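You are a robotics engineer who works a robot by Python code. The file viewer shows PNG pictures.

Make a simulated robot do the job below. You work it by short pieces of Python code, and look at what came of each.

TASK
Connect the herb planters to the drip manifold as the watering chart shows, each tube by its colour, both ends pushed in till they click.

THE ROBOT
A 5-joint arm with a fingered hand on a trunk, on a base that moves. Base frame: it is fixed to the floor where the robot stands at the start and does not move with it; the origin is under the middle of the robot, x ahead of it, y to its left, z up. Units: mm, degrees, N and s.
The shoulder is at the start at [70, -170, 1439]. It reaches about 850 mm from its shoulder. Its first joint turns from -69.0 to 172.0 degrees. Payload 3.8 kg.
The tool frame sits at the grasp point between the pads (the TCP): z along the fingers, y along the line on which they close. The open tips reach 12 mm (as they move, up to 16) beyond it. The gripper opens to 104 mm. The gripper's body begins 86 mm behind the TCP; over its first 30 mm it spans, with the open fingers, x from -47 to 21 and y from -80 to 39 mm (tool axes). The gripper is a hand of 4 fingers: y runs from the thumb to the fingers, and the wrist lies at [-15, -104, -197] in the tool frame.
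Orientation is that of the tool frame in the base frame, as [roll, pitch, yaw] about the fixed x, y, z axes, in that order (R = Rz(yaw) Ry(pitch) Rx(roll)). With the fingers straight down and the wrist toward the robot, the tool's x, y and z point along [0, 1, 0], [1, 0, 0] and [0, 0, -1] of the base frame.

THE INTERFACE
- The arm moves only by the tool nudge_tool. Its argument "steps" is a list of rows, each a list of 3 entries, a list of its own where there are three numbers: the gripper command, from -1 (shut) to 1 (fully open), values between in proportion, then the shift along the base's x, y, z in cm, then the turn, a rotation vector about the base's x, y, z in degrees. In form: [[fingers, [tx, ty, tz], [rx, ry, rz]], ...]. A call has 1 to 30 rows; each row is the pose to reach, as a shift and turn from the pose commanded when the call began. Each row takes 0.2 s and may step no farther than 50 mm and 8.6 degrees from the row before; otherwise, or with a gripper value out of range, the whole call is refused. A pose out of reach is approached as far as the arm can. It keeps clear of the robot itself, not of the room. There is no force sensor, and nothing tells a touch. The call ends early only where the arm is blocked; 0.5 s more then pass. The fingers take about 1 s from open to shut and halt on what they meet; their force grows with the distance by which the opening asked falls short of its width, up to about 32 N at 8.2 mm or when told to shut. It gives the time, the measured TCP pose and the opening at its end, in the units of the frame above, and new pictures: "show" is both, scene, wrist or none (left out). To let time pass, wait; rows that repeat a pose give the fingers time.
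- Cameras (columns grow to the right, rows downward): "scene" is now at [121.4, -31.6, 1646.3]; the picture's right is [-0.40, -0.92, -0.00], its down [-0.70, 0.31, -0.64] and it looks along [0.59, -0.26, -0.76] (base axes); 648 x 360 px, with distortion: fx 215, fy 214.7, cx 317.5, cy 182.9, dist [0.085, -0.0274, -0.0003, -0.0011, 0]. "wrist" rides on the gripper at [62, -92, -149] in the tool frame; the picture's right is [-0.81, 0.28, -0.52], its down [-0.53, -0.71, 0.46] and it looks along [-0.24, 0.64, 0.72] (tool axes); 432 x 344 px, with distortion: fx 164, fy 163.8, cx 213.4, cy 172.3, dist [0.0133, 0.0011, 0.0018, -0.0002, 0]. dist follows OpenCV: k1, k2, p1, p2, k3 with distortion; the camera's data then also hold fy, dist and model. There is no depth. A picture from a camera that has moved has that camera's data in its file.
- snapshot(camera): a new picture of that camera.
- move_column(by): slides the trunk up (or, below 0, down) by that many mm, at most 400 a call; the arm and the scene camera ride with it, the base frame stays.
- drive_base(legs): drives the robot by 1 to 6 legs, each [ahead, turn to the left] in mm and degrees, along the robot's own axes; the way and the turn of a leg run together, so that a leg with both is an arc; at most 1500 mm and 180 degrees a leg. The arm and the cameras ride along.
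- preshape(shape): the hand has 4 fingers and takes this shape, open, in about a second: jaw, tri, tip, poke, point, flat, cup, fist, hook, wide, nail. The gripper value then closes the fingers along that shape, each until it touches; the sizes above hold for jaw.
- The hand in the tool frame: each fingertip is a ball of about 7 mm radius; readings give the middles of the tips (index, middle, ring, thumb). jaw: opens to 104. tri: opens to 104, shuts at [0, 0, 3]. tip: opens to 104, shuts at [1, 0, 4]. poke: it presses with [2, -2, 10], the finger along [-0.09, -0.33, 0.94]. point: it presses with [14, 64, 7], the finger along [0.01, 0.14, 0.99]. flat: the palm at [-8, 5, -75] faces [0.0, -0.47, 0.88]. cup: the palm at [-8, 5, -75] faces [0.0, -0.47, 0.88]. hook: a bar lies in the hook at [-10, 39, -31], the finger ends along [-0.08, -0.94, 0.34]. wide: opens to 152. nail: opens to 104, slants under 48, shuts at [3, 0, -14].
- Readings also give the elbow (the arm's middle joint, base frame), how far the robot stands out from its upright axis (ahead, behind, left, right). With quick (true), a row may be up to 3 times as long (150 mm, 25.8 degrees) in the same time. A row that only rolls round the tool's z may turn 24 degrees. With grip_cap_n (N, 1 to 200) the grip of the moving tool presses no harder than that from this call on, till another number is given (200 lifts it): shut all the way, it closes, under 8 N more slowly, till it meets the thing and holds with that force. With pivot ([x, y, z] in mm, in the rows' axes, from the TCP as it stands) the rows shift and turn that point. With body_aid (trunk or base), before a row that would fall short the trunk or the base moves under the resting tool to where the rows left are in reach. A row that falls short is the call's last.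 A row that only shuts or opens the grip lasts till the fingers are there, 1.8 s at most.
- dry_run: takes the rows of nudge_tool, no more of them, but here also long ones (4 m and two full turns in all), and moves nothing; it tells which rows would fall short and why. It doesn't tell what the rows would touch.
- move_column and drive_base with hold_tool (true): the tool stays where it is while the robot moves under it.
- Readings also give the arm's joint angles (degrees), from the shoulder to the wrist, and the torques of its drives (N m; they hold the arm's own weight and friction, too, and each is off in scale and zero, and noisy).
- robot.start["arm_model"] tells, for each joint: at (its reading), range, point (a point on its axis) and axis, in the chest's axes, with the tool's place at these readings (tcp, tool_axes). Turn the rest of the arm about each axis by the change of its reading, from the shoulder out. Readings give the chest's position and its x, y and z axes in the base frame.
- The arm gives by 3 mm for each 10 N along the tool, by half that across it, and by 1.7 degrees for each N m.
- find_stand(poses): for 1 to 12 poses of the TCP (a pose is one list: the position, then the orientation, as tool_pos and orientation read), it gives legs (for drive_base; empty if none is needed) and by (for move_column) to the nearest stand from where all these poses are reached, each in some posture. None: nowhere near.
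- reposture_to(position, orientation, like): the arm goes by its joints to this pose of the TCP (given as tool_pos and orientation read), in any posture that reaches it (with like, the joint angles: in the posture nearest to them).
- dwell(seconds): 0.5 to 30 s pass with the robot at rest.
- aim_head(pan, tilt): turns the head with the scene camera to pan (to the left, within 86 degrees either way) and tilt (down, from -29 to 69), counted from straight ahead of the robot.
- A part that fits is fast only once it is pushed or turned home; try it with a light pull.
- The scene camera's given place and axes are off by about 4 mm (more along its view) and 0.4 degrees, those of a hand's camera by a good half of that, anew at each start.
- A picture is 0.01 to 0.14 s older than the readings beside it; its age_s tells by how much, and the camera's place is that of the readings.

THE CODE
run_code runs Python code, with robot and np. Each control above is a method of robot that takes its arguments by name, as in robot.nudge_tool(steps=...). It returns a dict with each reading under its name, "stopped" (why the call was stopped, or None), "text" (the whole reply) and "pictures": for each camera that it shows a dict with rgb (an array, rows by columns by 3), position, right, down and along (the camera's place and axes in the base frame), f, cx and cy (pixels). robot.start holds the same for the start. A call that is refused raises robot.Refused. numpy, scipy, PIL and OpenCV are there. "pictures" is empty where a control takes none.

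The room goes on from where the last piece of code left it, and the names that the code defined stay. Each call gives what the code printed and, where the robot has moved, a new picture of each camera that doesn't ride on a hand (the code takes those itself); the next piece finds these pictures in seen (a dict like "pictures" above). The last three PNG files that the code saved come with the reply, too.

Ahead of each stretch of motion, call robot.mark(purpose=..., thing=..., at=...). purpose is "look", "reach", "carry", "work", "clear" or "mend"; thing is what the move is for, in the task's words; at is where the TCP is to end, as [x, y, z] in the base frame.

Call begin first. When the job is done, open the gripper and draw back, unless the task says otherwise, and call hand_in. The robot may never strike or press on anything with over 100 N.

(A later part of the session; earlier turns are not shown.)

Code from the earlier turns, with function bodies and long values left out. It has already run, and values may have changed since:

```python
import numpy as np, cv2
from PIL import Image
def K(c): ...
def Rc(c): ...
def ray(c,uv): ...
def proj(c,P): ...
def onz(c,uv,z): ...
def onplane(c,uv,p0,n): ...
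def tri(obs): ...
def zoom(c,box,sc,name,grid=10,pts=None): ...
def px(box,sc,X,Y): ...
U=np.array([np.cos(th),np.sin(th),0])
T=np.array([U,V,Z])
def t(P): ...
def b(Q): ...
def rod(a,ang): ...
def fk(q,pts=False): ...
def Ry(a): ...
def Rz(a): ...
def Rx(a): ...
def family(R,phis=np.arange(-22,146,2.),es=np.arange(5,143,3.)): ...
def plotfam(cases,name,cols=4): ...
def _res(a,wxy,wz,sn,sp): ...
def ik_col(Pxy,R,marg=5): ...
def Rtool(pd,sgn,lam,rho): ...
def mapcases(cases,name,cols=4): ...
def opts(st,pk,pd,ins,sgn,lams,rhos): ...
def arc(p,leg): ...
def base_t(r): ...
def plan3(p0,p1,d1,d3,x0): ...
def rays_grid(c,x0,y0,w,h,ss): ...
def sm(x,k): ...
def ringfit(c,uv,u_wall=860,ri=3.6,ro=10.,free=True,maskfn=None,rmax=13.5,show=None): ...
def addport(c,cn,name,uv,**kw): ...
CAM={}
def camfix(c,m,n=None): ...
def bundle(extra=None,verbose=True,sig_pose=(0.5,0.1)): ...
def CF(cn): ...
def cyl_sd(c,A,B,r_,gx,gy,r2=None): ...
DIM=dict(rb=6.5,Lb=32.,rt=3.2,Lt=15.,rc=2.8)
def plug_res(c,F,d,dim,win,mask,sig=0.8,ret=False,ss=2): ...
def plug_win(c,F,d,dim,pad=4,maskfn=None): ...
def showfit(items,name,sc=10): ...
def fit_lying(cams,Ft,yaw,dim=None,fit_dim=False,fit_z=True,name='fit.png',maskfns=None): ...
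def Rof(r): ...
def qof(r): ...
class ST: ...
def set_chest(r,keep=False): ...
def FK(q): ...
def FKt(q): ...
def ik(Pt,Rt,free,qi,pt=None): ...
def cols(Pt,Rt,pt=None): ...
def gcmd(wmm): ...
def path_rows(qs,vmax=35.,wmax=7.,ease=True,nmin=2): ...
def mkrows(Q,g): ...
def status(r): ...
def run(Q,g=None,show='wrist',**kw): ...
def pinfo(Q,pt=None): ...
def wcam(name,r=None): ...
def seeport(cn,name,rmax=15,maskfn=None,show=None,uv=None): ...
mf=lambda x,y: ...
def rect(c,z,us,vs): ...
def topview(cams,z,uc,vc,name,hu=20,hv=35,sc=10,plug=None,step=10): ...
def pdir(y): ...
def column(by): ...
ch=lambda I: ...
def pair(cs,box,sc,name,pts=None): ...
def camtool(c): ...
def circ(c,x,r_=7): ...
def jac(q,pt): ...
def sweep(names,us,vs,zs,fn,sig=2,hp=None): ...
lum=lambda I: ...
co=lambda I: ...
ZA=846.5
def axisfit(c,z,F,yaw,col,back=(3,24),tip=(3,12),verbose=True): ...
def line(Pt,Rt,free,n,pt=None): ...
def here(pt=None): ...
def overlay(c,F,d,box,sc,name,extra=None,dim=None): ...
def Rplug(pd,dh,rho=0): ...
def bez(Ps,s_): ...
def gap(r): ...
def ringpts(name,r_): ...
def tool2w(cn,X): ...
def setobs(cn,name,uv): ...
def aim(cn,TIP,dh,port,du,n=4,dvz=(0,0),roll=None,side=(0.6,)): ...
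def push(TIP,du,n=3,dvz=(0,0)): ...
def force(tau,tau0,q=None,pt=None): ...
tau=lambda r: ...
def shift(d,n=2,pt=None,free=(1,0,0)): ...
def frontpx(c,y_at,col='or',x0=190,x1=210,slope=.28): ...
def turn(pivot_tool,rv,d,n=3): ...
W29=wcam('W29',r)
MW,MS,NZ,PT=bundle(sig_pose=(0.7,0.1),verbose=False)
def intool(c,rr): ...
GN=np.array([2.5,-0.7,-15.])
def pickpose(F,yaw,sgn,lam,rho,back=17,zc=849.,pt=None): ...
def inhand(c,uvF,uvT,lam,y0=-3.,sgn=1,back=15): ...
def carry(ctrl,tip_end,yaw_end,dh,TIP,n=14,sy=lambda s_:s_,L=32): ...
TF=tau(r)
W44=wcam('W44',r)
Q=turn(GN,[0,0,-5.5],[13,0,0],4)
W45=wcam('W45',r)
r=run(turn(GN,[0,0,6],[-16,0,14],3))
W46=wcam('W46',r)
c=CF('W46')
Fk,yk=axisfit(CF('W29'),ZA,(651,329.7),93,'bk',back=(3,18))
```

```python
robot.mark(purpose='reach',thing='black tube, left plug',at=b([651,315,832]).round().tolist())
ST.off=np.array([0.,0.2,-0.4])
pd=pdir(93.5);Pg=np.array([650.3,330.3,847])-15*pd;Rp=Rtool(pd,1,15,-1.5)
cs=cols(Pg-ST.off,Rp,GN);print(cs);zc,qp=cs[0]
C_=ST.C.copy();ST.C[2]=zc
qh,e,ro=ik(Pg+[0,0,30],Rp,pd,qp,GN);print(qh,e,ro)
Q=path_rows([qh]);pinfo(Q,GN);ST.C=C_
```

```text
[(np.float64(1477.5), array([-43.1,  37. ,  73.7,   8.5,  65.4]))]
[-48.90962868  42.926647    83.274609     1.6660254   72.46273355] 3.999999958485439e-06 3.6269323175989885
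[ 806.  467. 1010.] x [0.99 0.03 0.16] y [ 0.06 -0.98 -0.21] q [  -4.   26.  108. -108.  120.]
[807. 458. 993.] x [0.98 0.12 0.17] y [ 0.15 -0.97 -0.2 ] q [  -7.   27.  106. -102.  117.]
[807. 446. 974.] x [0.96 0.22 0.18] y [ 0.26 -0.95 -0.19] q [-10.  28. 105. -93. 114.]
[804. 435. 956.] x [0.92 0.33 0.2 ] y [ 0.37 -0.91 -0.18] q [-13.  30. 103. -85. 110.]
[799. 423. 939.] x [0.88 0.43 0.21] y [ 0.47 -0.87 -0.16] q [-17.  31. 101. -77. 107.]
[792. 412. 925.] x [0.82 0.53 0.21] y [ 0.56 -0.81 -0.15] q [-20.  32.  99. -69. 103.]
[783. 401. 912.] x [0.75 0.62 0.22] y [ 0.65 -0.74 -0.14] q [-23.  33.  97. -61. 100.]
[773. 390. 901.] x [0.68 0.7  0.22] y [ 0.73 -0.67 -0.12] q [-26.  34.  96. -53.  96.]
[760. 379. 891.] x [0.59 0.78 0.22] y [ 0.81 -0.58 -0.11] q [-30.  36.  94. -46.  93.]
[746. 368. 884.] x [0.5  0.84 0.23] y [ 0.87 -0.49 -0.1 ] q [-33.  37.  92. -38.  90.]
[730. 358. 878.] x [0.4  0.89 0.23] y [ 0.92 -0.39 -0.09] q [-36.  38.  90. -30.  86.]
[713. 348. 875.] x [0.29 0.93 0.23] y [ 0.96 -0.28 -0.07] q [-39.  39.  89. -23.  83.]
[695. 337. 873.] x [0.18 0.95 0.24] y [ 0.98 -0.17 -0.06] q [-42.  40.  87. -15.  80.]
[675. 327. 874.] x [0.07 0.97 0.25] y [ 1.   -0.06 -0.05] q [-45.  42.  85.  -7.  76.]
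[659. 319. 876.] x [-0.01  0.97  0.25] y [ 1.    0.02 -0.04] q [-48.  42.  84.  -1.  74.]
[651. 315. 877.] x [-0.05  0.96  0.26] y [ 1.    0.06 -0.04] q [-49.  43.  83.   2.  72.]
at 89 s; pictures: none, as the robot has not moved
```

```python
r=column(zc-ST.C[2]);W47a=wcam('W47a')
r=run(Q,gcmd(24));W47=wcam('W47',r);TF=tau(r)
Image.fromarray(W47a['rgb']).resize((1296,1032),Image.BICUBIC).save('w0.png')
topview([CF('W47')],ZA,651,322,'a.png',plug=(650.3,330.3,93.5),sc=14)
print(t(tool2w('W47',GN)[0]),t(np.array(r['tool_pos'])+Rof(r)@GN))
```

```text
t 91.1 stop None | tcp [804.4 471.6 999.6] err [-0.4 -1.6 -2.8] rot err [ 0.12  0.1  -0.03] | w 24.8 tips [2.6, 20.3, -13.2] [2.7, -20.0, -14.7]
   q [  -3.    25.4  108.1 -110.5  121.4] dq [-0.22 -0.1  -0.5   0.65  0.11] tau [ 6.35  7.03  4.84 -0.21 -0.01]
   chest [500.9, 459.6, 1477.9] [ 499.7  458.4 1477.5]
t 94.8 stop None | tcp [650.1 315.6 861.1] err [-1.2 -1.2 -0.7] rot err [ 0.02 -0.19  0.22] | w 24.8 tips [2.6, 20.3, -13.2] [2.7, -20.0, -14.7]
   q [-48.8  42.7  82.5   2.5  72. ] dq [ 0.11 -0.23 -0.77  0.83 -0.46] tau [-4.41  7.87  2.27  0.3  -0.04]
[651.46550346 314.17995288 874.40864884] [649.97127579 314.11581959 876.250706  ]
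at 95 s; pictures: scene, w0.png, a.png
```

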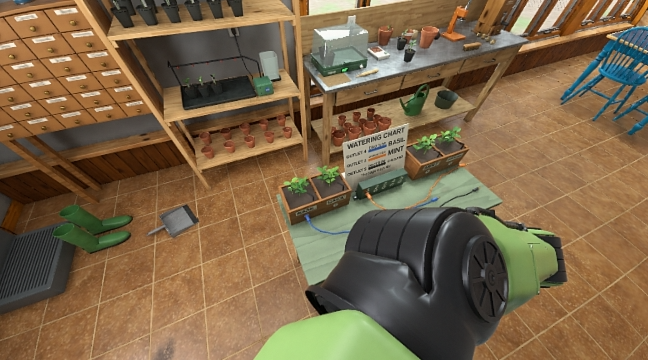

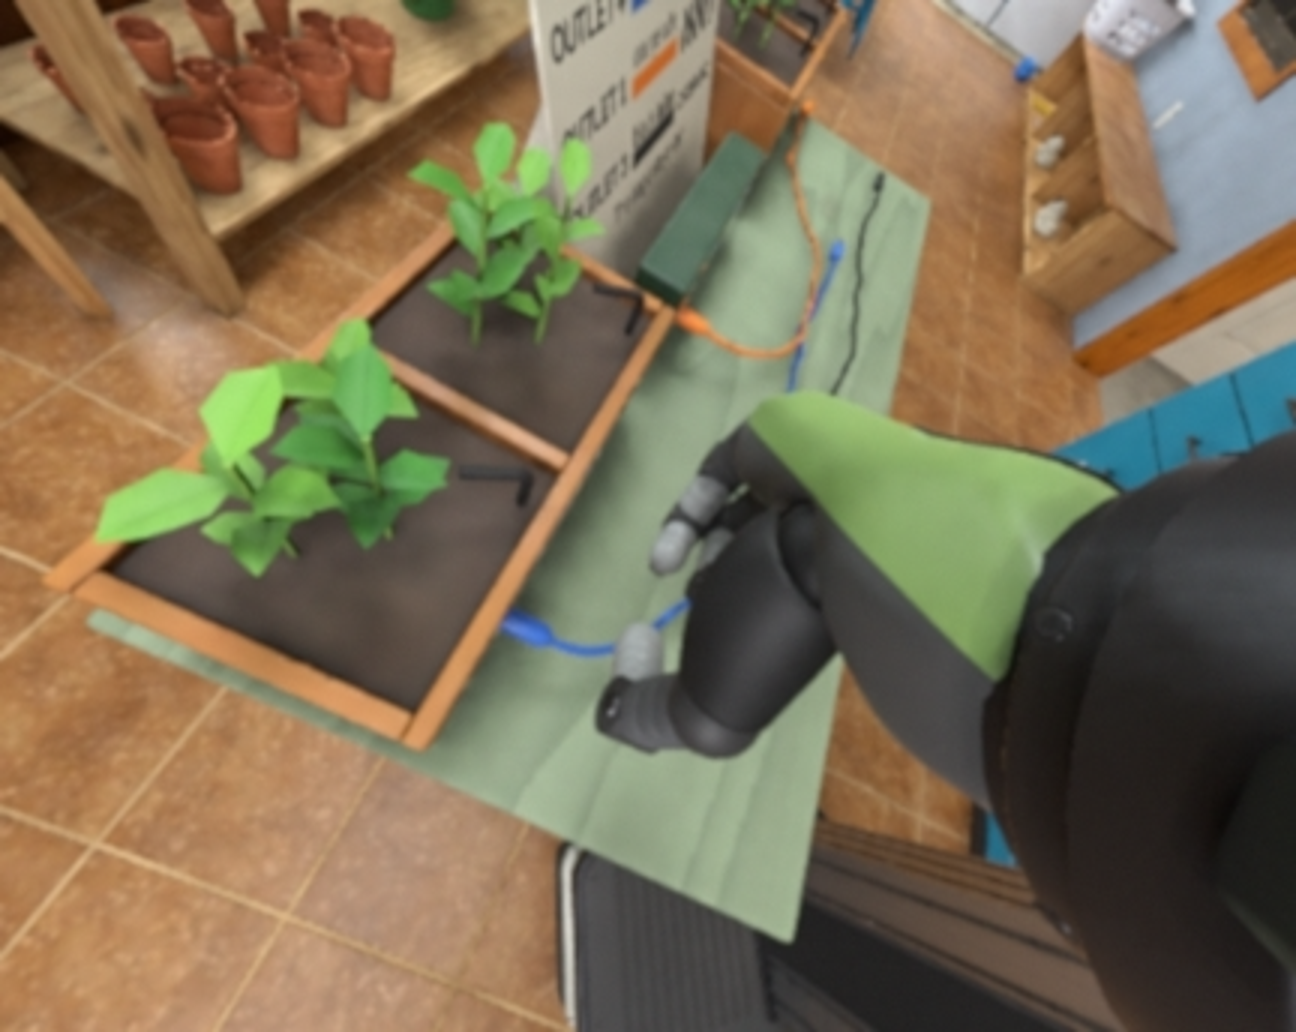

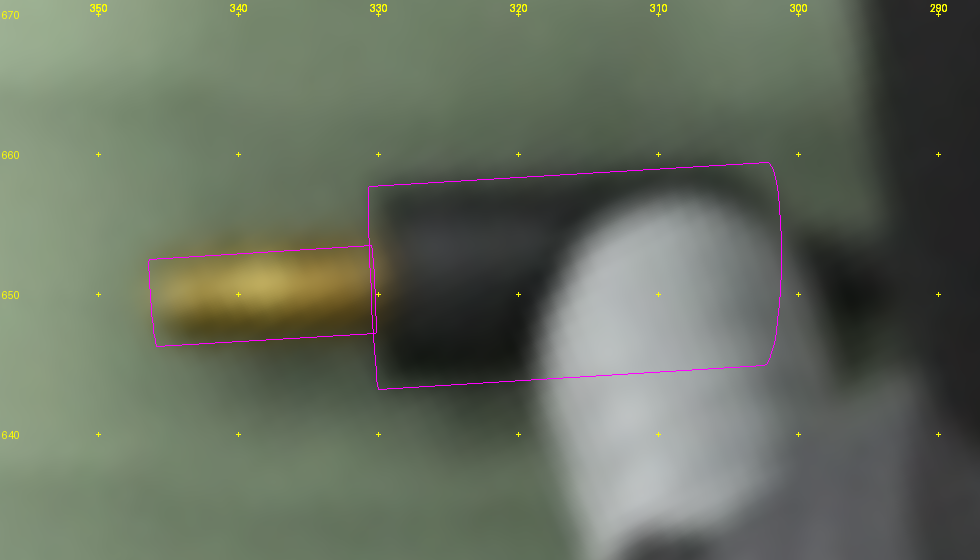

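```python
c=wcam('W48')
print(here(GN)); print('TF',TF, tau(ST.r))
topview([CF('W48')],846.5,651,320,'a.png',hu=30,hv=45,sc=10,plug=(650.3,330.3,93.5))
Image.fromarray(c['rgb']).resize((1296,1032),Image.LANCZOS).save('b.png')
Rp=Rtool(pd,1,15,-1.5)
Q=line(Pg-ST.off,Rp,pd,[.35,.7,.92,1.],GN);pinfo(Q,GN)
```

```text
(array([651.21572809, 315.32797802, 877.        ]), array([[-0.04938061,  0.99744714, -0.0515825 ],
       [ 0.96471061,  0.06100648,  0.25614778],
       [ 0.25864074, -0.03711345, -0.96526038]]))
TF [-4.41  7.87  2.27  0.3  -0.04] [-4.41  7.87  2.27  0.3  -0.04]
[651. 315. 867.] x [-0.06  0.96  0.26] y [ 1.    0.06 -0.01] q [-47.  41.  80.   4.  70.]
[651. 315. 856.] x [-0.06  0.96  0.26] y [1.   0.06 0.01] q [-45.  39.  77.   6.  67.]
[651. 315. 850.] x [-0.06  0.96  0.26] y [1.   0.06 0.02] q [-44.  37.  74.   8.  66.]
[651. 315. 847.] x [-0.07  0.96  0.26] y [1.   0.06 0.03] q [-43.  37.  74.   9.  65.]
at 95 s; pictures: a.png, b.png
```

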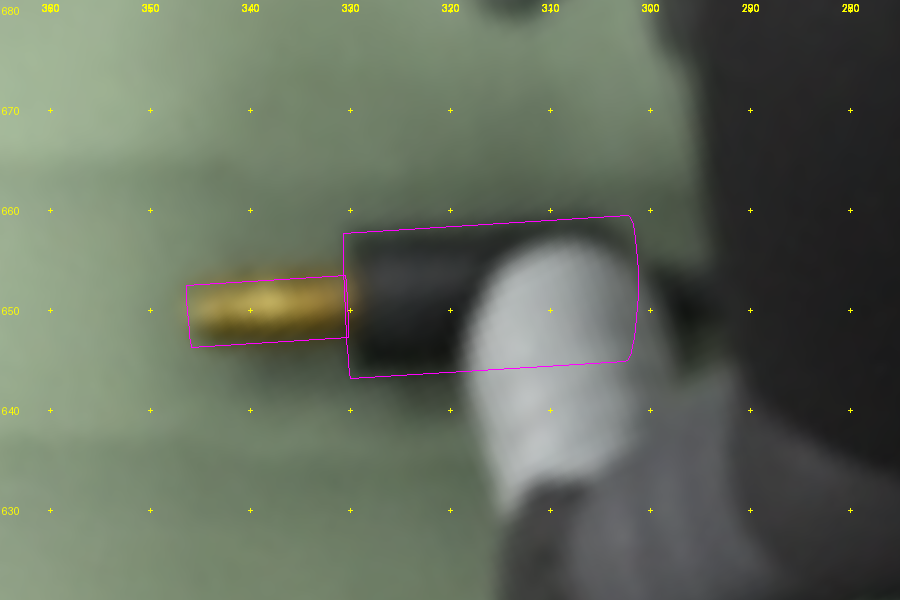

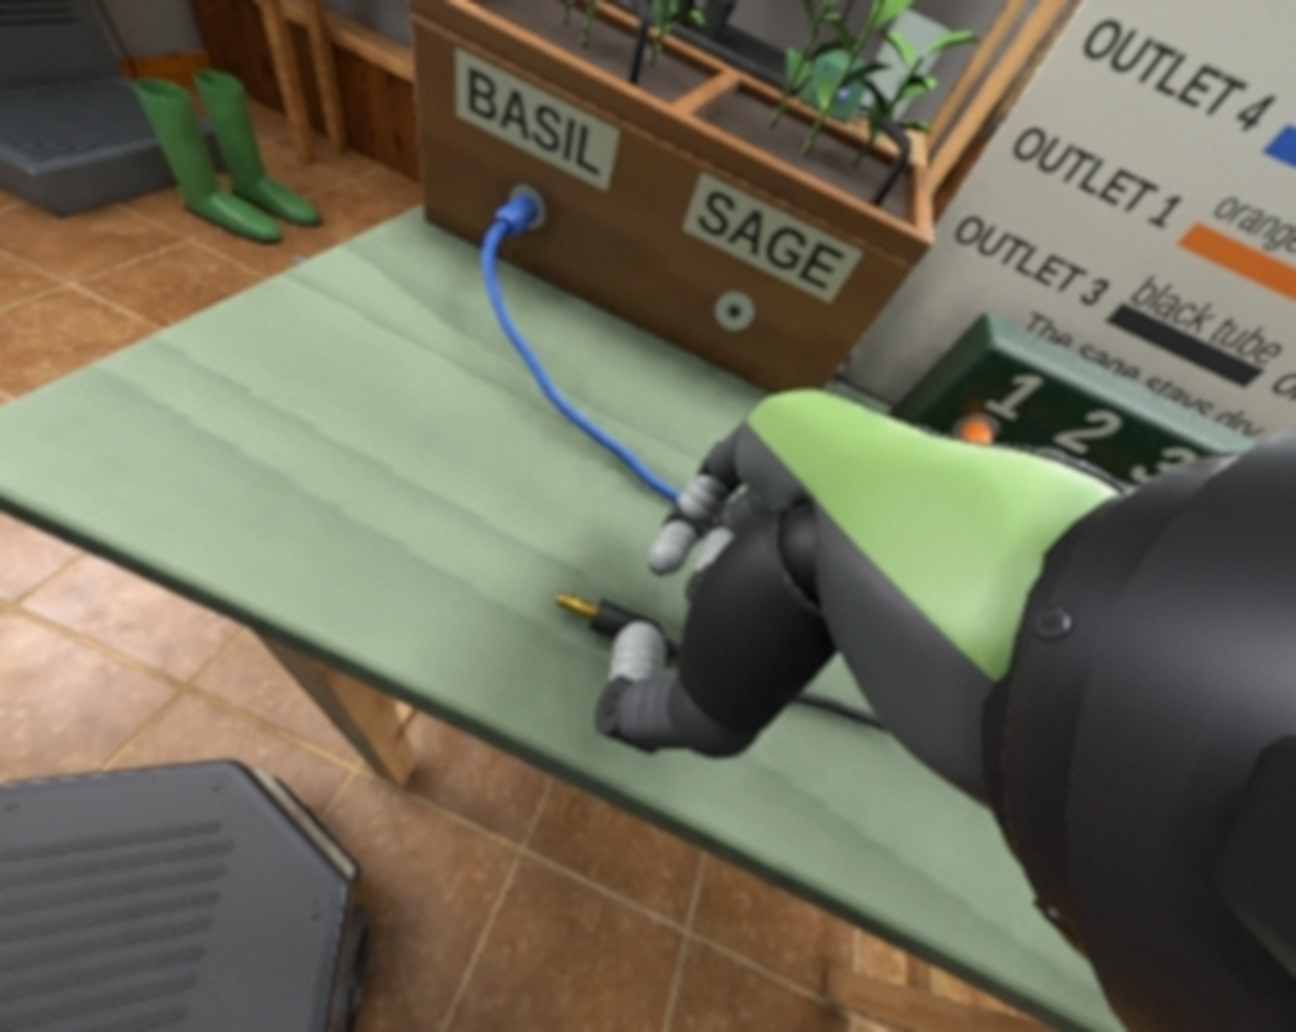

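```python
robot.mark(purpose='reach',thing='black tube, left plug',at=b([651.2,315.3,833]).round().tolist())
Rp=Rtool(pd,1,15,-1.5)
Q=line(Pg+[0.3,0,0]-ST.off,Rp,pd,[.35,.7,.92,1.],GN)
r=run(Q,gcmd(24),grip_cap_n=6);wcam('W49',r)
TIP=GN
force(tau(r),TF)
topview([CF('W49')],846.5,651,320,'a.png',hu=30,hv=45,sc=10,plug=(650.3,330.3,93.5))
print(r['fingertips'])
zoom(CF('W49'),(160,150,260,250),9,'b.png')
```

```text
t 95.8 stop None | tcp [652.  317.8 832.8] err [-0.6  1.2  0.5] rot err [ 0.11 -0.09 -0.14] | w 25.3 tips [2.1, 19.7, -13.5] [2.2, -19.6, -16.1]
   q [-43.   36.9  73.3   8.9  65.5] dq [-0.   -0.09 -0.33  0.31  0.12] tau [-3.64  6.5   1.43 -0.08 -0.14]
F on hand [-1.3 -1.5  7. ] +- [1.1 0.8 1.7] resid [ 0.27 -0.09 -0.4   0.03 -0.03]
[[2.1, 19.7, -13.5], [-9.0, -4.0, -46.8], [-24.8, -7.1, -55.5], [2.2, -19.6, -16.1]]
at 96 s; pictures: scene, a.png, b.png
```

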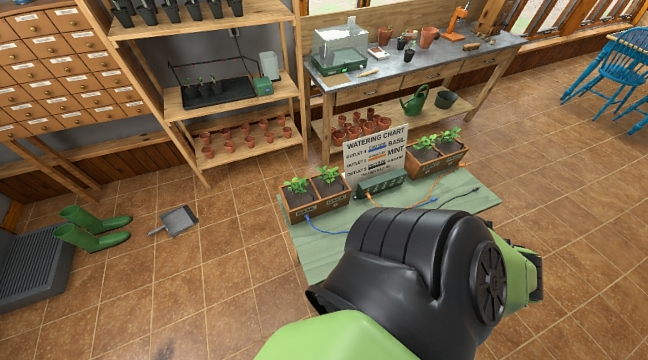

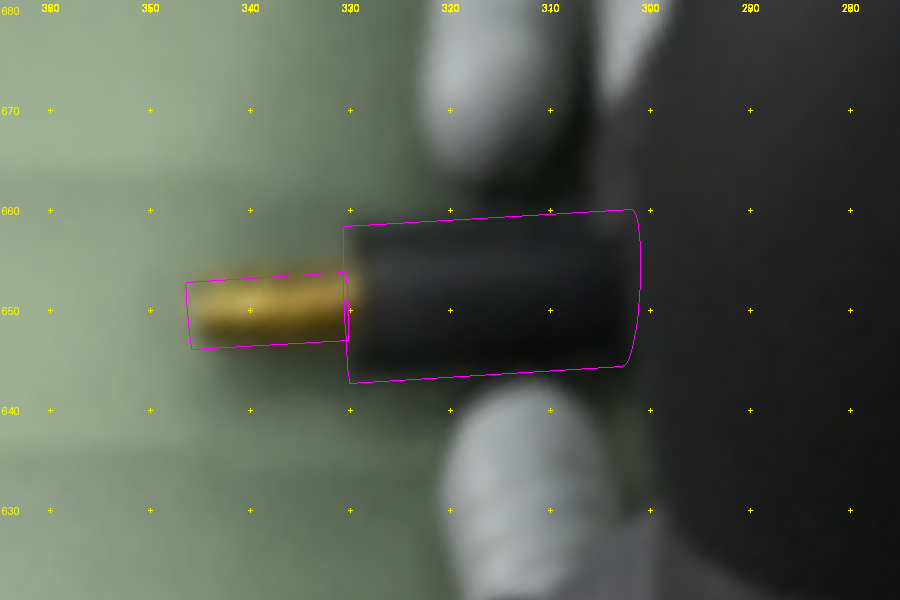

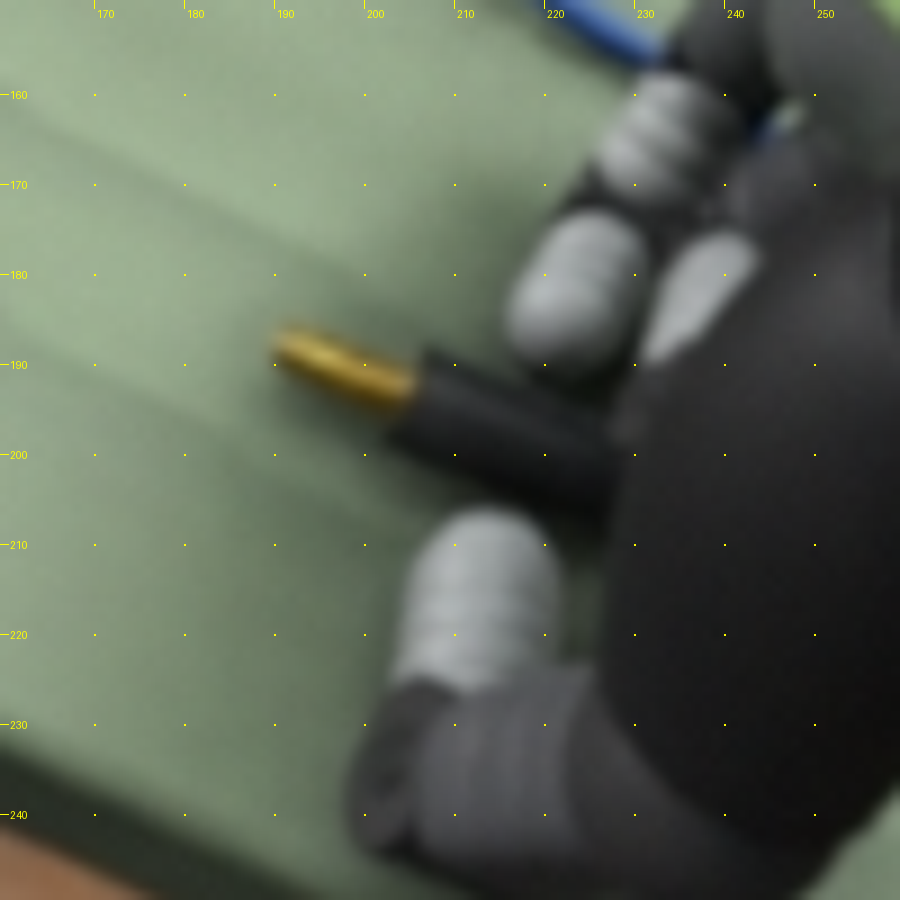

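```python
r=run([ST.q],-1,grip_cap_n=6);print(gap(r));wcam('W50',r)
robot.mark(purpose='carry',thing='black tube, left plug to outlet 3',at=b([820,88,866]).round().tolist())
Q=shift([0,0,13],2,GN,free=pd)
r=run(Q,-1,grip_cap_n=6);print(gap(r));wcam('W51',r);TF=tau(r)
pair([CAM['W50'],CAM['W51']],(175,165,250,230),10,'a.png')
```

```text
t 96.5 stop None | tcp [651.5 318.1 832.6] err [-1.1  1.4  0.3] rot err [ 0.11  0.01 -0.11] | w 14.4 tips [3.6, 11.8, -13.2] [3.0, -16.0, -15.7]
   q [-43.1  36.9  73.5   8.7  65.5] dq [-0.1  -0.09 -0.13  0.11  0.12] tau [-2.89  7.07  1.7  -0.02 -0.1 ]
27.8
t 97.5 stop None | tcp [651.2 316.  843.3] err [-0.9 -0.6 -2. ] rot err [ 0.11 -0.21 -0.15] | w 8.1 tips [3.7, 9.2, -12.3] [2.8, -14.3, -14.5]
   q [-45.2  38.9  77.    6.3  67.9] dq [ 0.41 -0.55 -1.05  0.9  -0.45] tau [-3.71  7.7   1.88  0.53 -0.01]
23.5
at 98 s; pictures: scene, a.png
```

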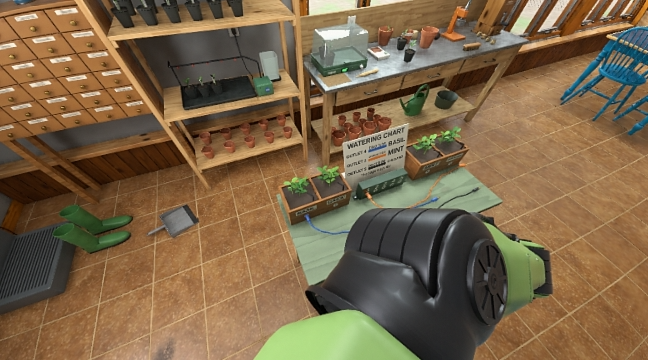

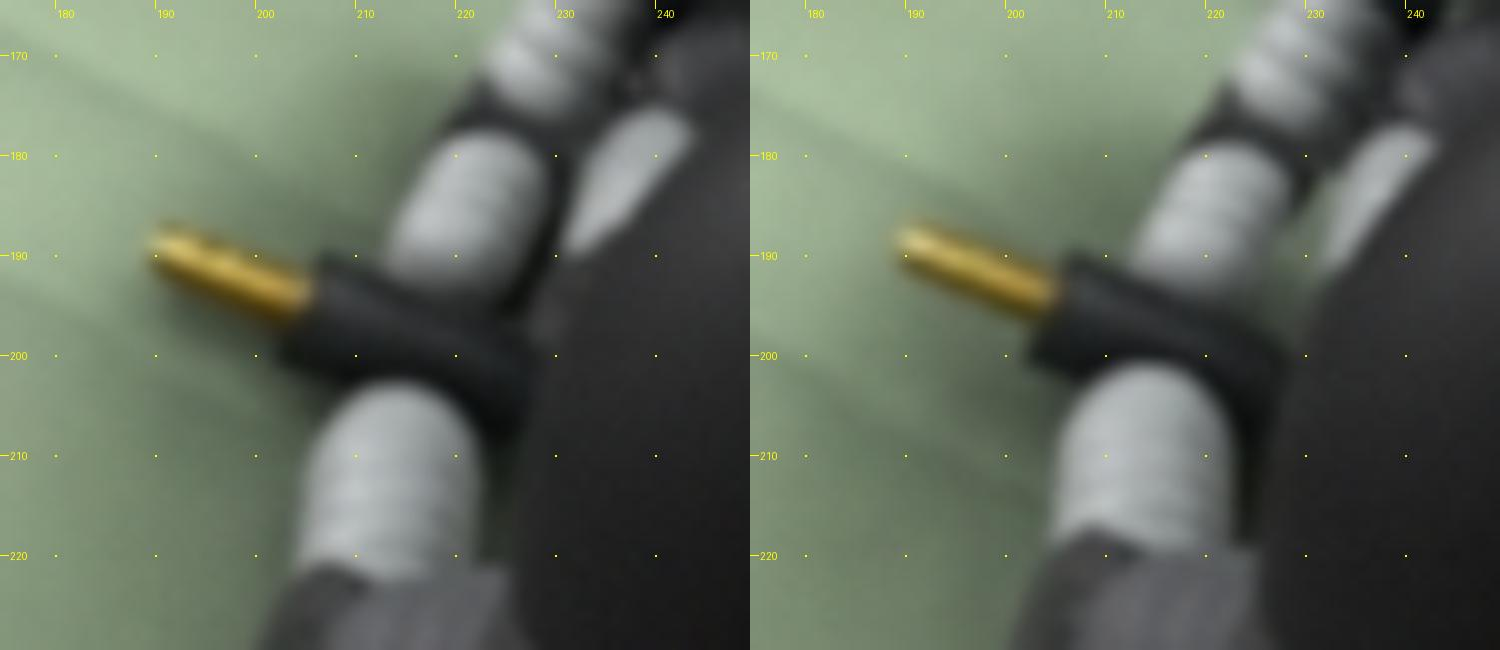

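```python
ct=camtool(CAM['W51'])
F,dh=inhand(ct,(205.0,194.6),(189.4,188.2),15,y0=-2.3,back=13.5)
TIP=F+dh*DIM['Lt']
overlay(ct,F,dh,(175,165,250,230),12,'a.png')
for dc in [0,-20,-30,-40,-60,-80]:
    C0=ST.C.copy();ST.C=C0+[0,0,dc]
    q,e,ro=ik(PT['o3']+[-14,0,0]-ST.off,Rplug(pdir(0),dh),[1,0,0],np.array([-50,20,40,0,0.]),TIP);print(dc,q.round(1),round(e,2),round(ro,1))
    q,e,ro=ik(PT['o3']+[22,0,0]-ST.off,Rplug(pdir(0),dh),[1,0,0],q,TIP);print('   ',q.round(1),round(e,2),round(ro,1), FKt(q)[1].round(2).tolist())
    ST.C=C0
```

```text
lam 15 yaw -0.9 F [ 16.1  -2.5 -12.9] tip [31.4 -2.7 -8.8] at pinch [  3.1  -2.3 -16.4] tip px [190.7 188.7]
0 [ -9.6  43.8  41.3 -43.5 127.2] 0.0 -6.0
    [  5.2  43.1  22.7 -34.9 117.7] 0.0 -3.8 [[0.97, -0.02, 0.26], [0.0, -1.0, -0.07], [0.26, 0.07, -0.96]]
-20 [-14.3  45.8  49.9 -49.8 130.1] 0.0 -8.3
    [ -3.3  45.   37.7 -44.8 122.6] 0.0 -6.9 [[0.97, -0.02, 0.26], [0.02, -0.99, -0.12], [0.26, 0.12, -0.96]]
-30 [-16.3  46.8  53.5 -52.6 131.3] 0.0 -9.5
    [ -5.9  45.9  42.5 -48.2 124.1] 0.0 -8.1 [[0.97, -0.02, 0.26], [0.02, -0.99, -0.14], [0.26, 0.14, -0.96]]
-40 [-18.2  47.8  56.8 -55.3 132.4] 0.0 -10.7
    [ -8.2  46.9  46.7 -51.3 125.4] 0.0 -9.4 [[0.97, -0.02, 0.26], [0.03, -0.99, -0.16], [0.26, 0.16, -0.95]]
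-60 [-21.4  49.9  62.6 -60.3 134.5] 0.0 -13.1
    [-12.   48.8  53.6 -56.8 127.6] 0.0 -11.8 [[0.97, -0.02, 0.26], [0.04, -0.98, -0.2], [0.26, 0.2, -0.94]]
-80 [-24.3  52.   67.6 -65.  136.3] 0.0 -15.7
    [-15.3  50.8  59.5 -61.7 129.5] 0.0 -14.3 [[0.97, -0.02, 0.26], [0.05, -0.97, -0.24], [0.25, 0.25, -0.94]]
at 98 s; pictures: a.png
```

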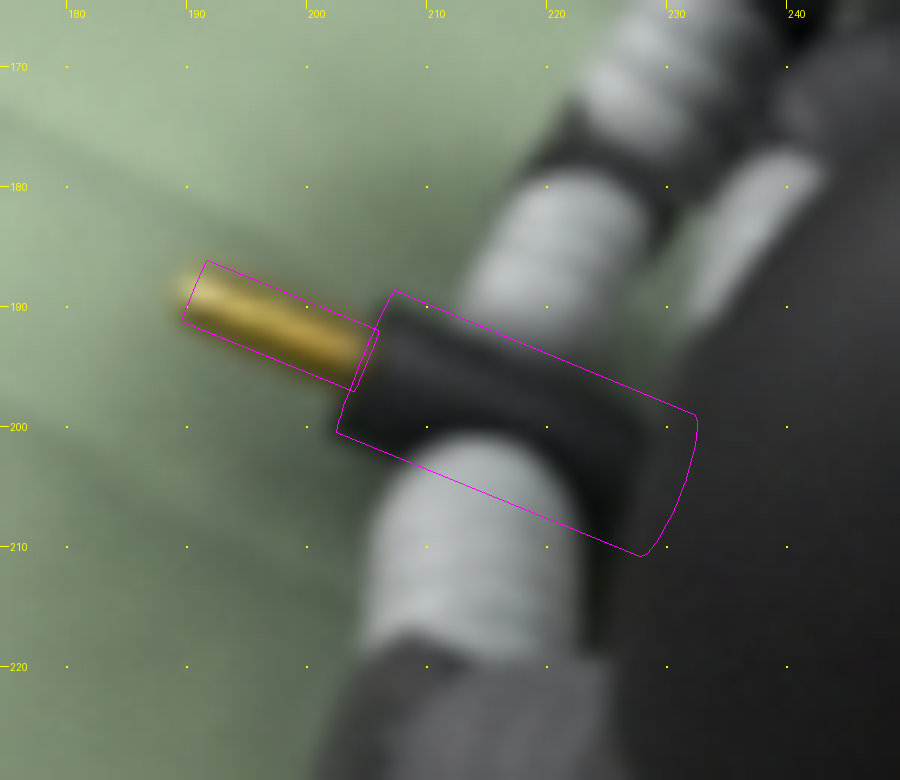

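```python
Qc=carry([[655,305,915],[720,130,930]],PT['o3']+[-18,0,30],0,dh,TIP,n=14,sy=lambda s_:np.clip((s_-0.08)/0.85,0,1))
Q=path_rows(Qc,vmax=30,wmax=7);print(len(Q));pinfo(Q,TIP)
print(robot.dry_run(steps=mkrows(Q,-1))['text'])
```

```text
end roll -9.6
18
[649. 341. 871.] x [-0.06  0.96  0.26] y [ 1.    0.06 -0.02] q [-47.  42.  80.   4.  71.]
[654. 336. 880.] x [0.02 0.97 0.26] y [ 1.   -0.01 -0.07] q [-49.  44.  83.  -1.  77.]
[661. 328. 886.] x [0.14 0.96 0.26] y [ 0.99 -0.11 -0.12] q [-50.  46.  86.  -6.  85.]
[669. 316. 892.] x [0.25 0.93 0.25] y [ 0.96 -0.22 -0.15] q [-52.  48.  87. -10.  93.]
[678. 303. 898.] x [0.36 0.9  0.25] y [ 0.93 -0.32 -0.18] q [-53.  51.  88. -13. 101.]
[688. 286. 903.] x [0.47 0.85 0.25] y [ 0.88 -0.43 -0.2 ] q [-54.  53.  88. -16. 109.]
[699. 268. 908.] x [0.56 0.79 0.25] y [ 0.83 -0.53 -0.21] q [-54.  54.  88. -18. 117.]
[712. 249. 912.] x [0.65 0.72 0.25] y [ 0.76 -0.62 -0.2 ] q [-54.  56.  87. -20. 124.]
[722. 229. 914.] x [0.72 0.64 0.25] y [ 0.69 -0.71 -0.18] q [-54.  56.  86. -23. 130.]
[735. 208. 916.] x [0.79 0.56 0.25] y [ 0.61 -0.78 -0.14] q [-53.  57.  84. -27. 135.]
[747. 190. 918.] x [0.83 0.49 0.26] y [ 0.52 -0.85 -0.1 ] q [-51.  56.  83. -31. 138.]
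[759. 171. 918.] x [0.87 0.41 0.26] y [ 0.44 -0.9  -0.04] q [-47.  55.  81. -37. 139.]
[771. 153. 918.] x [0.91 0.34 0.26] y [ 0.34 -0.94  0.02] q [-43.  53.  79. -42. 140.]
[783. 137. 918.] x [0.93 0.26 0.26] y [ 0.24 -0.97  0.07] q [-39.  52.  76. -47. 139.]
[795. 120. 917.] x [0.95 0.17 0.26] y [ 0.14 -0.98  0.12] q [-33.  50.  71. -52. 138.]
[807. 106. 915.] x [0.96 0.07 0.26] y [ 0.03 -0.99  0.16] q [-26.  48.  65. -56. 137.]
[822.  93. 912.] x [0.97 0.02 0.26] y [-0.03 -0.98  0.17] q [-20.  47.  58. -56. 134.]
[830.  88. 910.] x [0.97 0.03 0.26] y [-0.02 -0.99  0.17] q [-17.  47.  54. -53. 132.]
every row is in reach
fingertips at the last pose, as now bent (base frame): [[773.0, -222.0, 907.0], [760.0, -196.0, 941.0], [745.0, -186.0, 943.0], [782.0, -199.0, 905.0]]
at 98 s; pictures: scene
```

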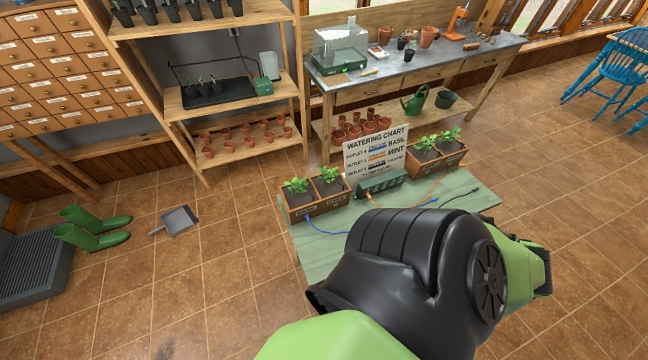

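```python
r=run([ST.q]+Q,-1,grip_cap_n=14);print(gap(r));wcam('W52',r)
r=column(-30);c=wcam('W53');print(gap(r));TF=tau(r)
Image.fromarray(c['rgb']).resize((1296,1032),Image.LANCZOS).save('b.png')
overlay(camtool(c),F,dh,(165,155,250,230),12,'a.png')
```

```text
t 101.8 stop None | tcp [800.   83.2 893. ] err [-2.1  0.5 -0.9] rot err [ 0.22  0.14 -0.34] | w 6.4 tips [3.7, 9.2, -12.3] [3.3, -12.2, -15.0]
   q [-16.9  46.5  53.7 -52.6 131.8] dq [ 0.48 -0.37 -0.79  0.38 -0.24] tau [ 0.9  14.63  1.21 -0.21 -0.02]
21.4
t 102.9 stop None | tcp [802.4  84.  862.1] err [ 0.3  1.4 -1.8] rot err [ 0.12  0.03 -0.27] | w 6.4 tips [3.7, 9.2, -12.3] [3.3, -12.2, -15.0]
   q [-17.   46.6  53.8 -52.6 131.9] dq [ 0.38 -0.27 -0.69  0.38 -0.14] tau [ 1.5  13.75  1.4  -0.23  0.  ]
   chest [500.0, 460.4, 1449.2] [ 499.7  458.4 1447.5]
21.4
at 103 s; pictures: scene, b.png, a.png
```

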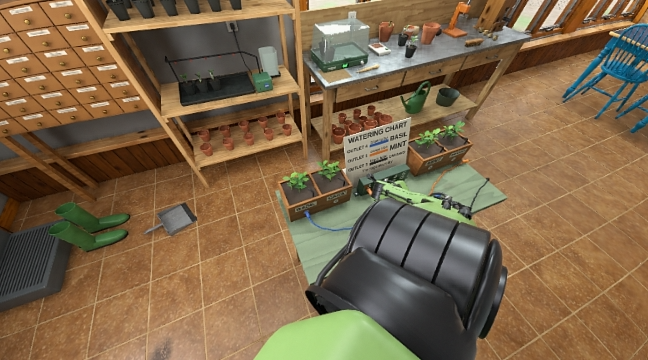

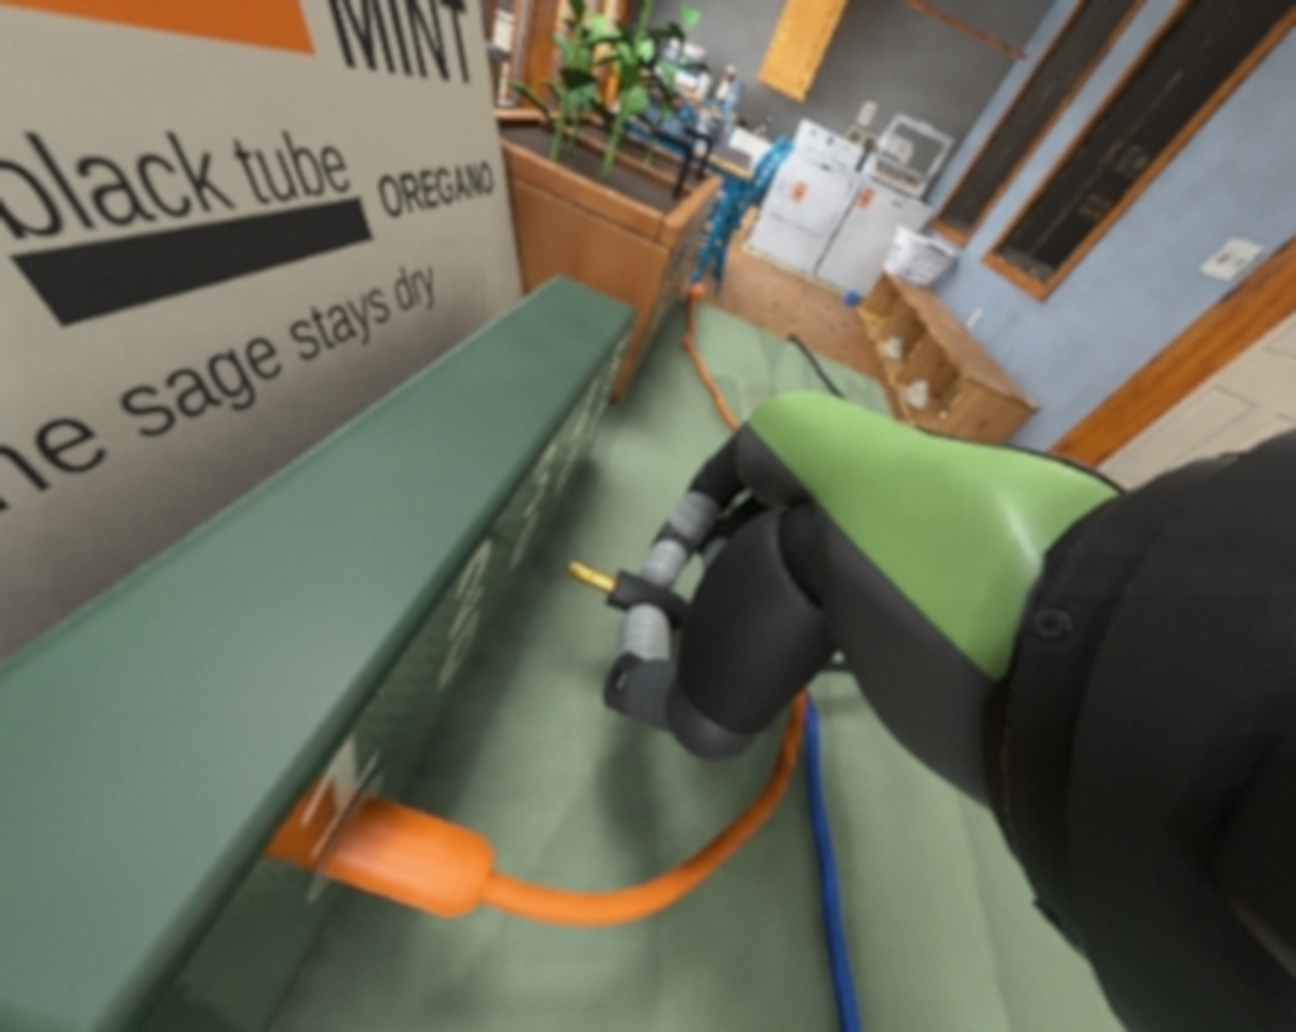

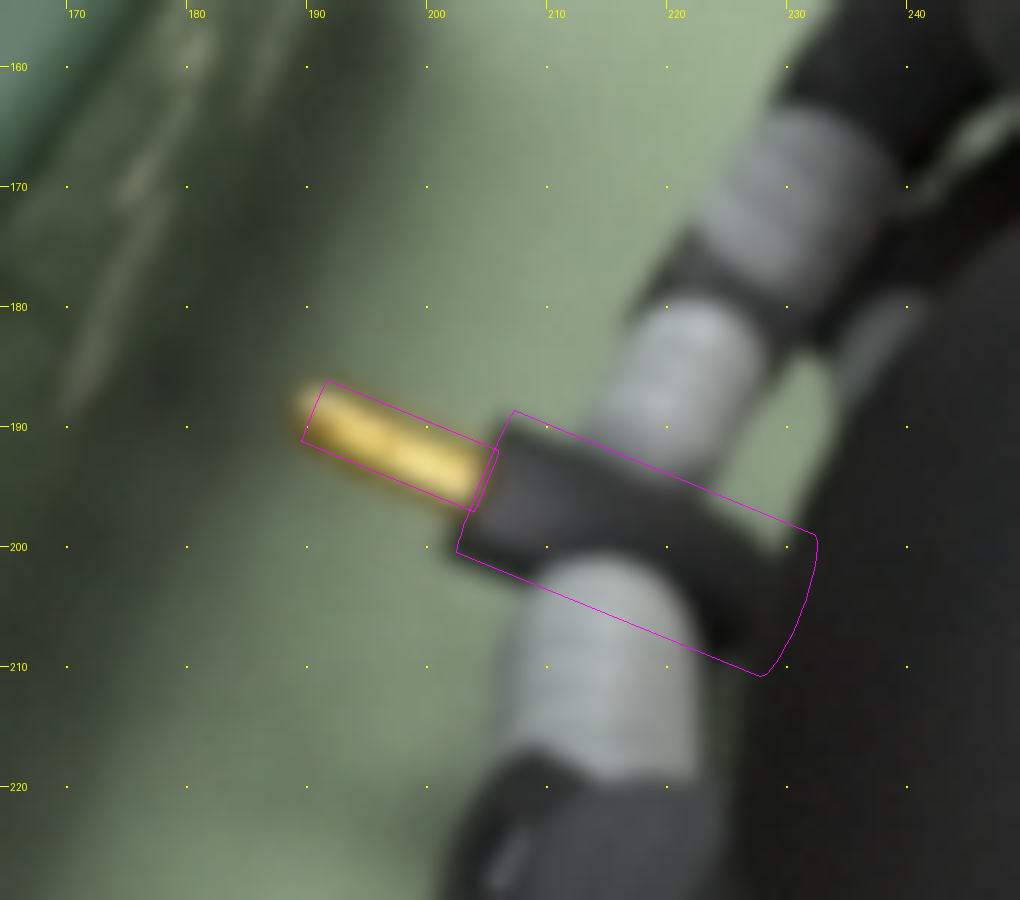

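```python
ct=camtool(CAM['W53'])
F,dh=inhand(ct,(204.2,195.2),(189.3,187.9),15,y0=-1.5,back=13.5)
TIP=F+dh*DIM['Lt']
Xw,Rw=tool2w('W53',TIP);print(t(Xw).round(1),(T@Rw@dh).round(3), here(TIP)[0].round(1))
cf=CF('W53')
Fw=tool2w('W53',F)[0]
overlay(cf,Fw,Rw@dh,(80,140,240,320),6,'a.png',extra=[ringpts(n,12) for n in ['o1','o2','o3','o4','o5']])
overlay(cf,b(PT['o1']),b([1,0,0]),(70,230,190,320),10,'b.png',extra=[ringpts(n,12) for n in ['o1','o2']])
zoom(seen['scene'],(400,130,520,230),10,'c.png')
```

```text
lam 15 yaw 3.6 F [15.2 -0.7 -8.3] tip [30.4  0.3 -4.2] at pinch [  2.2  -1.5 -11.8] tip px [190.7 188.6]
[829.7  84.7 872.8] [ 0.997 -0.08   0.013] [830.4  83.9 875.8]
at 103 s; pictures: a.png, b.png, c.png
```

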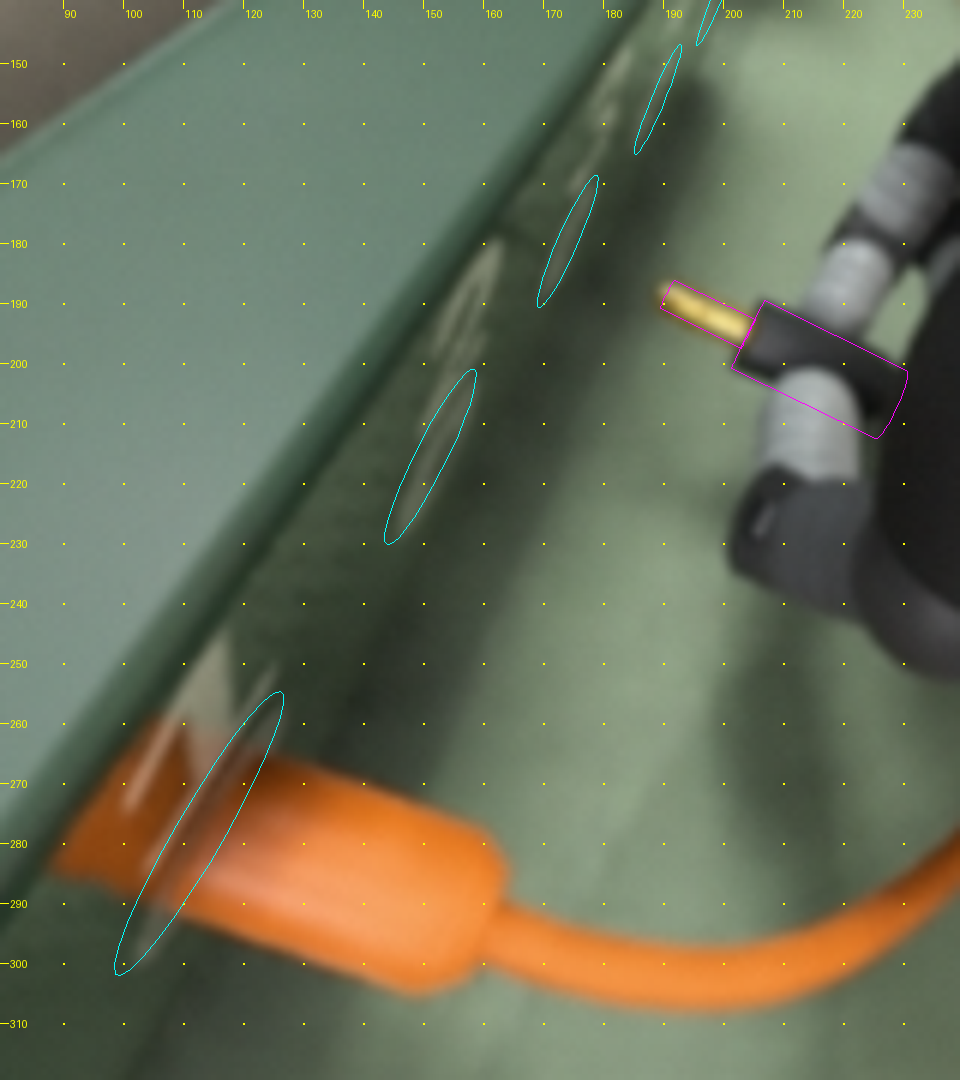

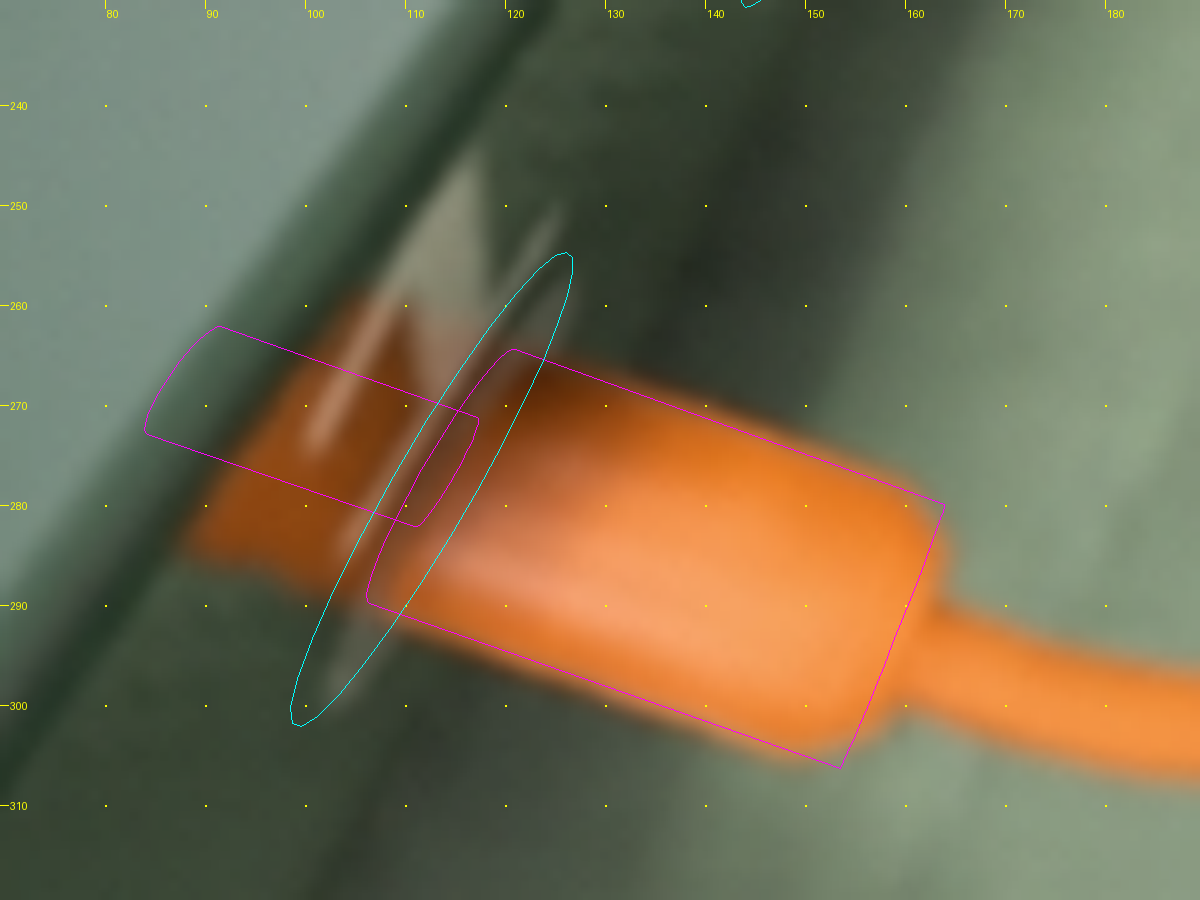

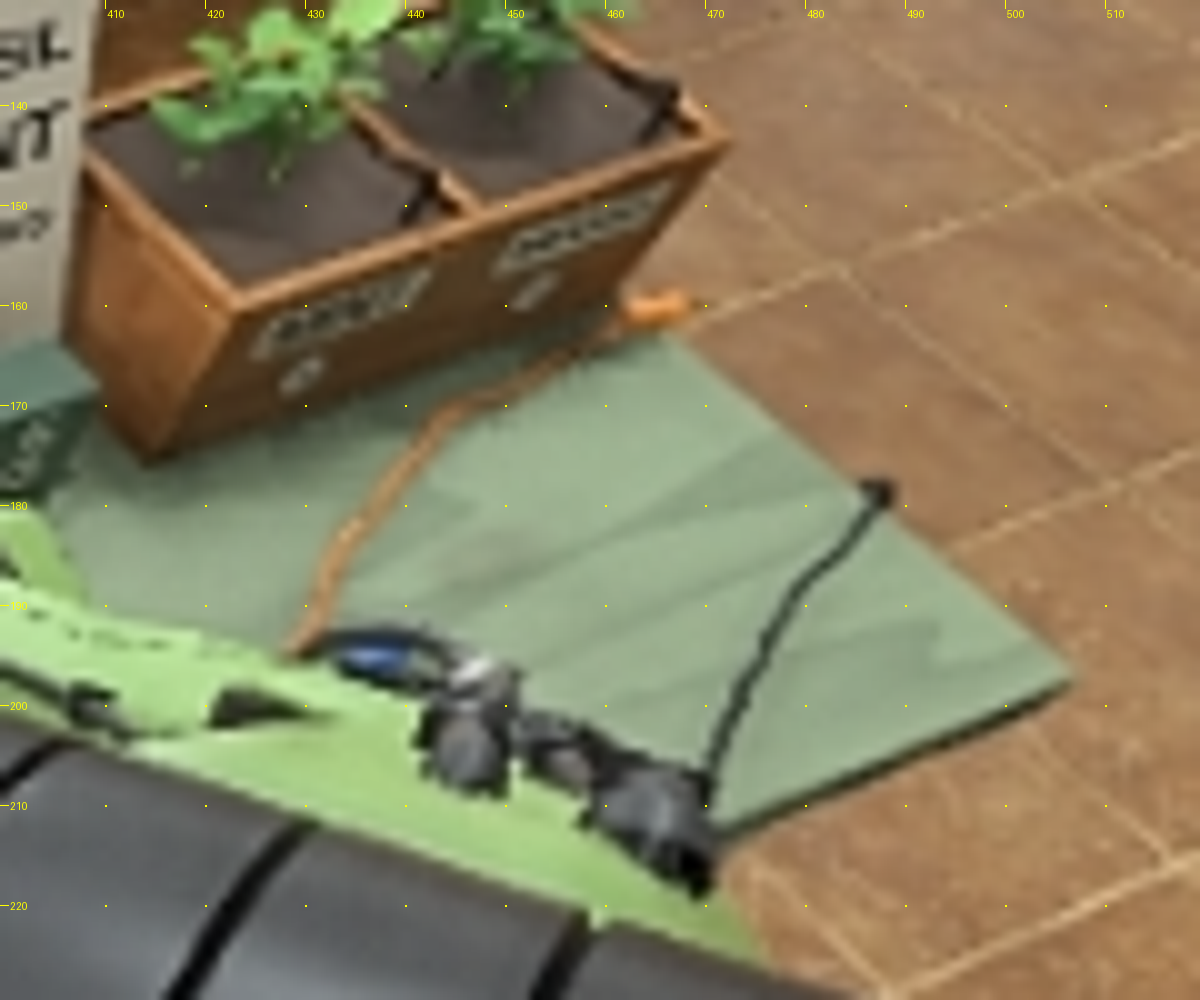

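```python
def w2tool(cn,Xb):
    ct=camtool(CAM[cn]);cw=CF(cn);R=Rc(ct).T@Rc(cw);return ct['position']+R@(np.array(Xb)-cw['position'])
for cn,uF,uT in [('W49',(205.2,193.0),(190.0,187.4)),('W50',(205.0,194.4),(189.5,188.5))]:
    A=onz(CF(cn),uF,846.5);B=onz(CF(cn),uT,846.5);a_=w2tool(cn,A);b_=w2tool(cn,B);d_=(b_-a_)/np.linalg.norm(b_-a_)
    print(cn,t(A).round(1),a_.round(1),d_.round(3),'pinch',(a_-13.5*d_).round(1))
for lam,y0 in [(15,-1.5),(15,-2.5),(13,-1.5),(13,-2.3),(11,-1.5),(11,-2.3)]:
    inhand(ct,(204.3,195.2),(189.3,188.0),lam,y0=y0,back=13.5)
pair([CAM['W49'],CAM['W51'],CAM['W53']],(185,172,235,222),11,'a.png')
```

```text
W49 [651.6 329.1 846.5] [ 15.8   0.8 -10.6] [ 0.964 -0.056  0.262] pinch [  2.8   1.6 -14.2]
W50 [648.  330.4 846.5] [ 15.8  -1.6 -11.8] [ 0.965 -0.044  0.26 ] pinch [  2.8  -1.  -15.3]
lam 15 yaw 3.0 F [15.2 -0.8 -8.6] tip [30.4  0.  -4.5] at pinch [  2.2  -1.5 -12.1] tip px [190.8 188.7]
lam 15 yaw 3.0 F [ 15.7  -1.8 -10.1] tip [30.9 -1.  -6.1] at pinch [  2.7  -2.5 -13.6] tip px [190.6 188.6]
lam 13 yaw 1.8 F [15.3 -1.1 -9.1] tip [30.7 -0.6 -5.5] at pinch [  2.2  -1.5 -12.1] tip px [190.7 188.7]
lam 13 yaw 1.8 F [ 15.7  -1.9 -10.3] tip [31.1 -1.4 -6.7] at pinch [  2.6  -2.3 -13.3] tip px [190.6 188.6]
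lam 11 yaw 0.5 F [15.5 -1.4 -9.5] tip [31.  -1.2 -6.5] at pinch [  2.2  -1.5 -12.1] tip px [190.6 188.6]
lam 11 yaw 0.5 F [ 15.9  -2.2 -10.7] tip [31.4 -2.  -7.7] at pinch [  2.6  -2.3 -13.3] tip px [190.5 188.6]
at 103 s; pictures: a.png
```

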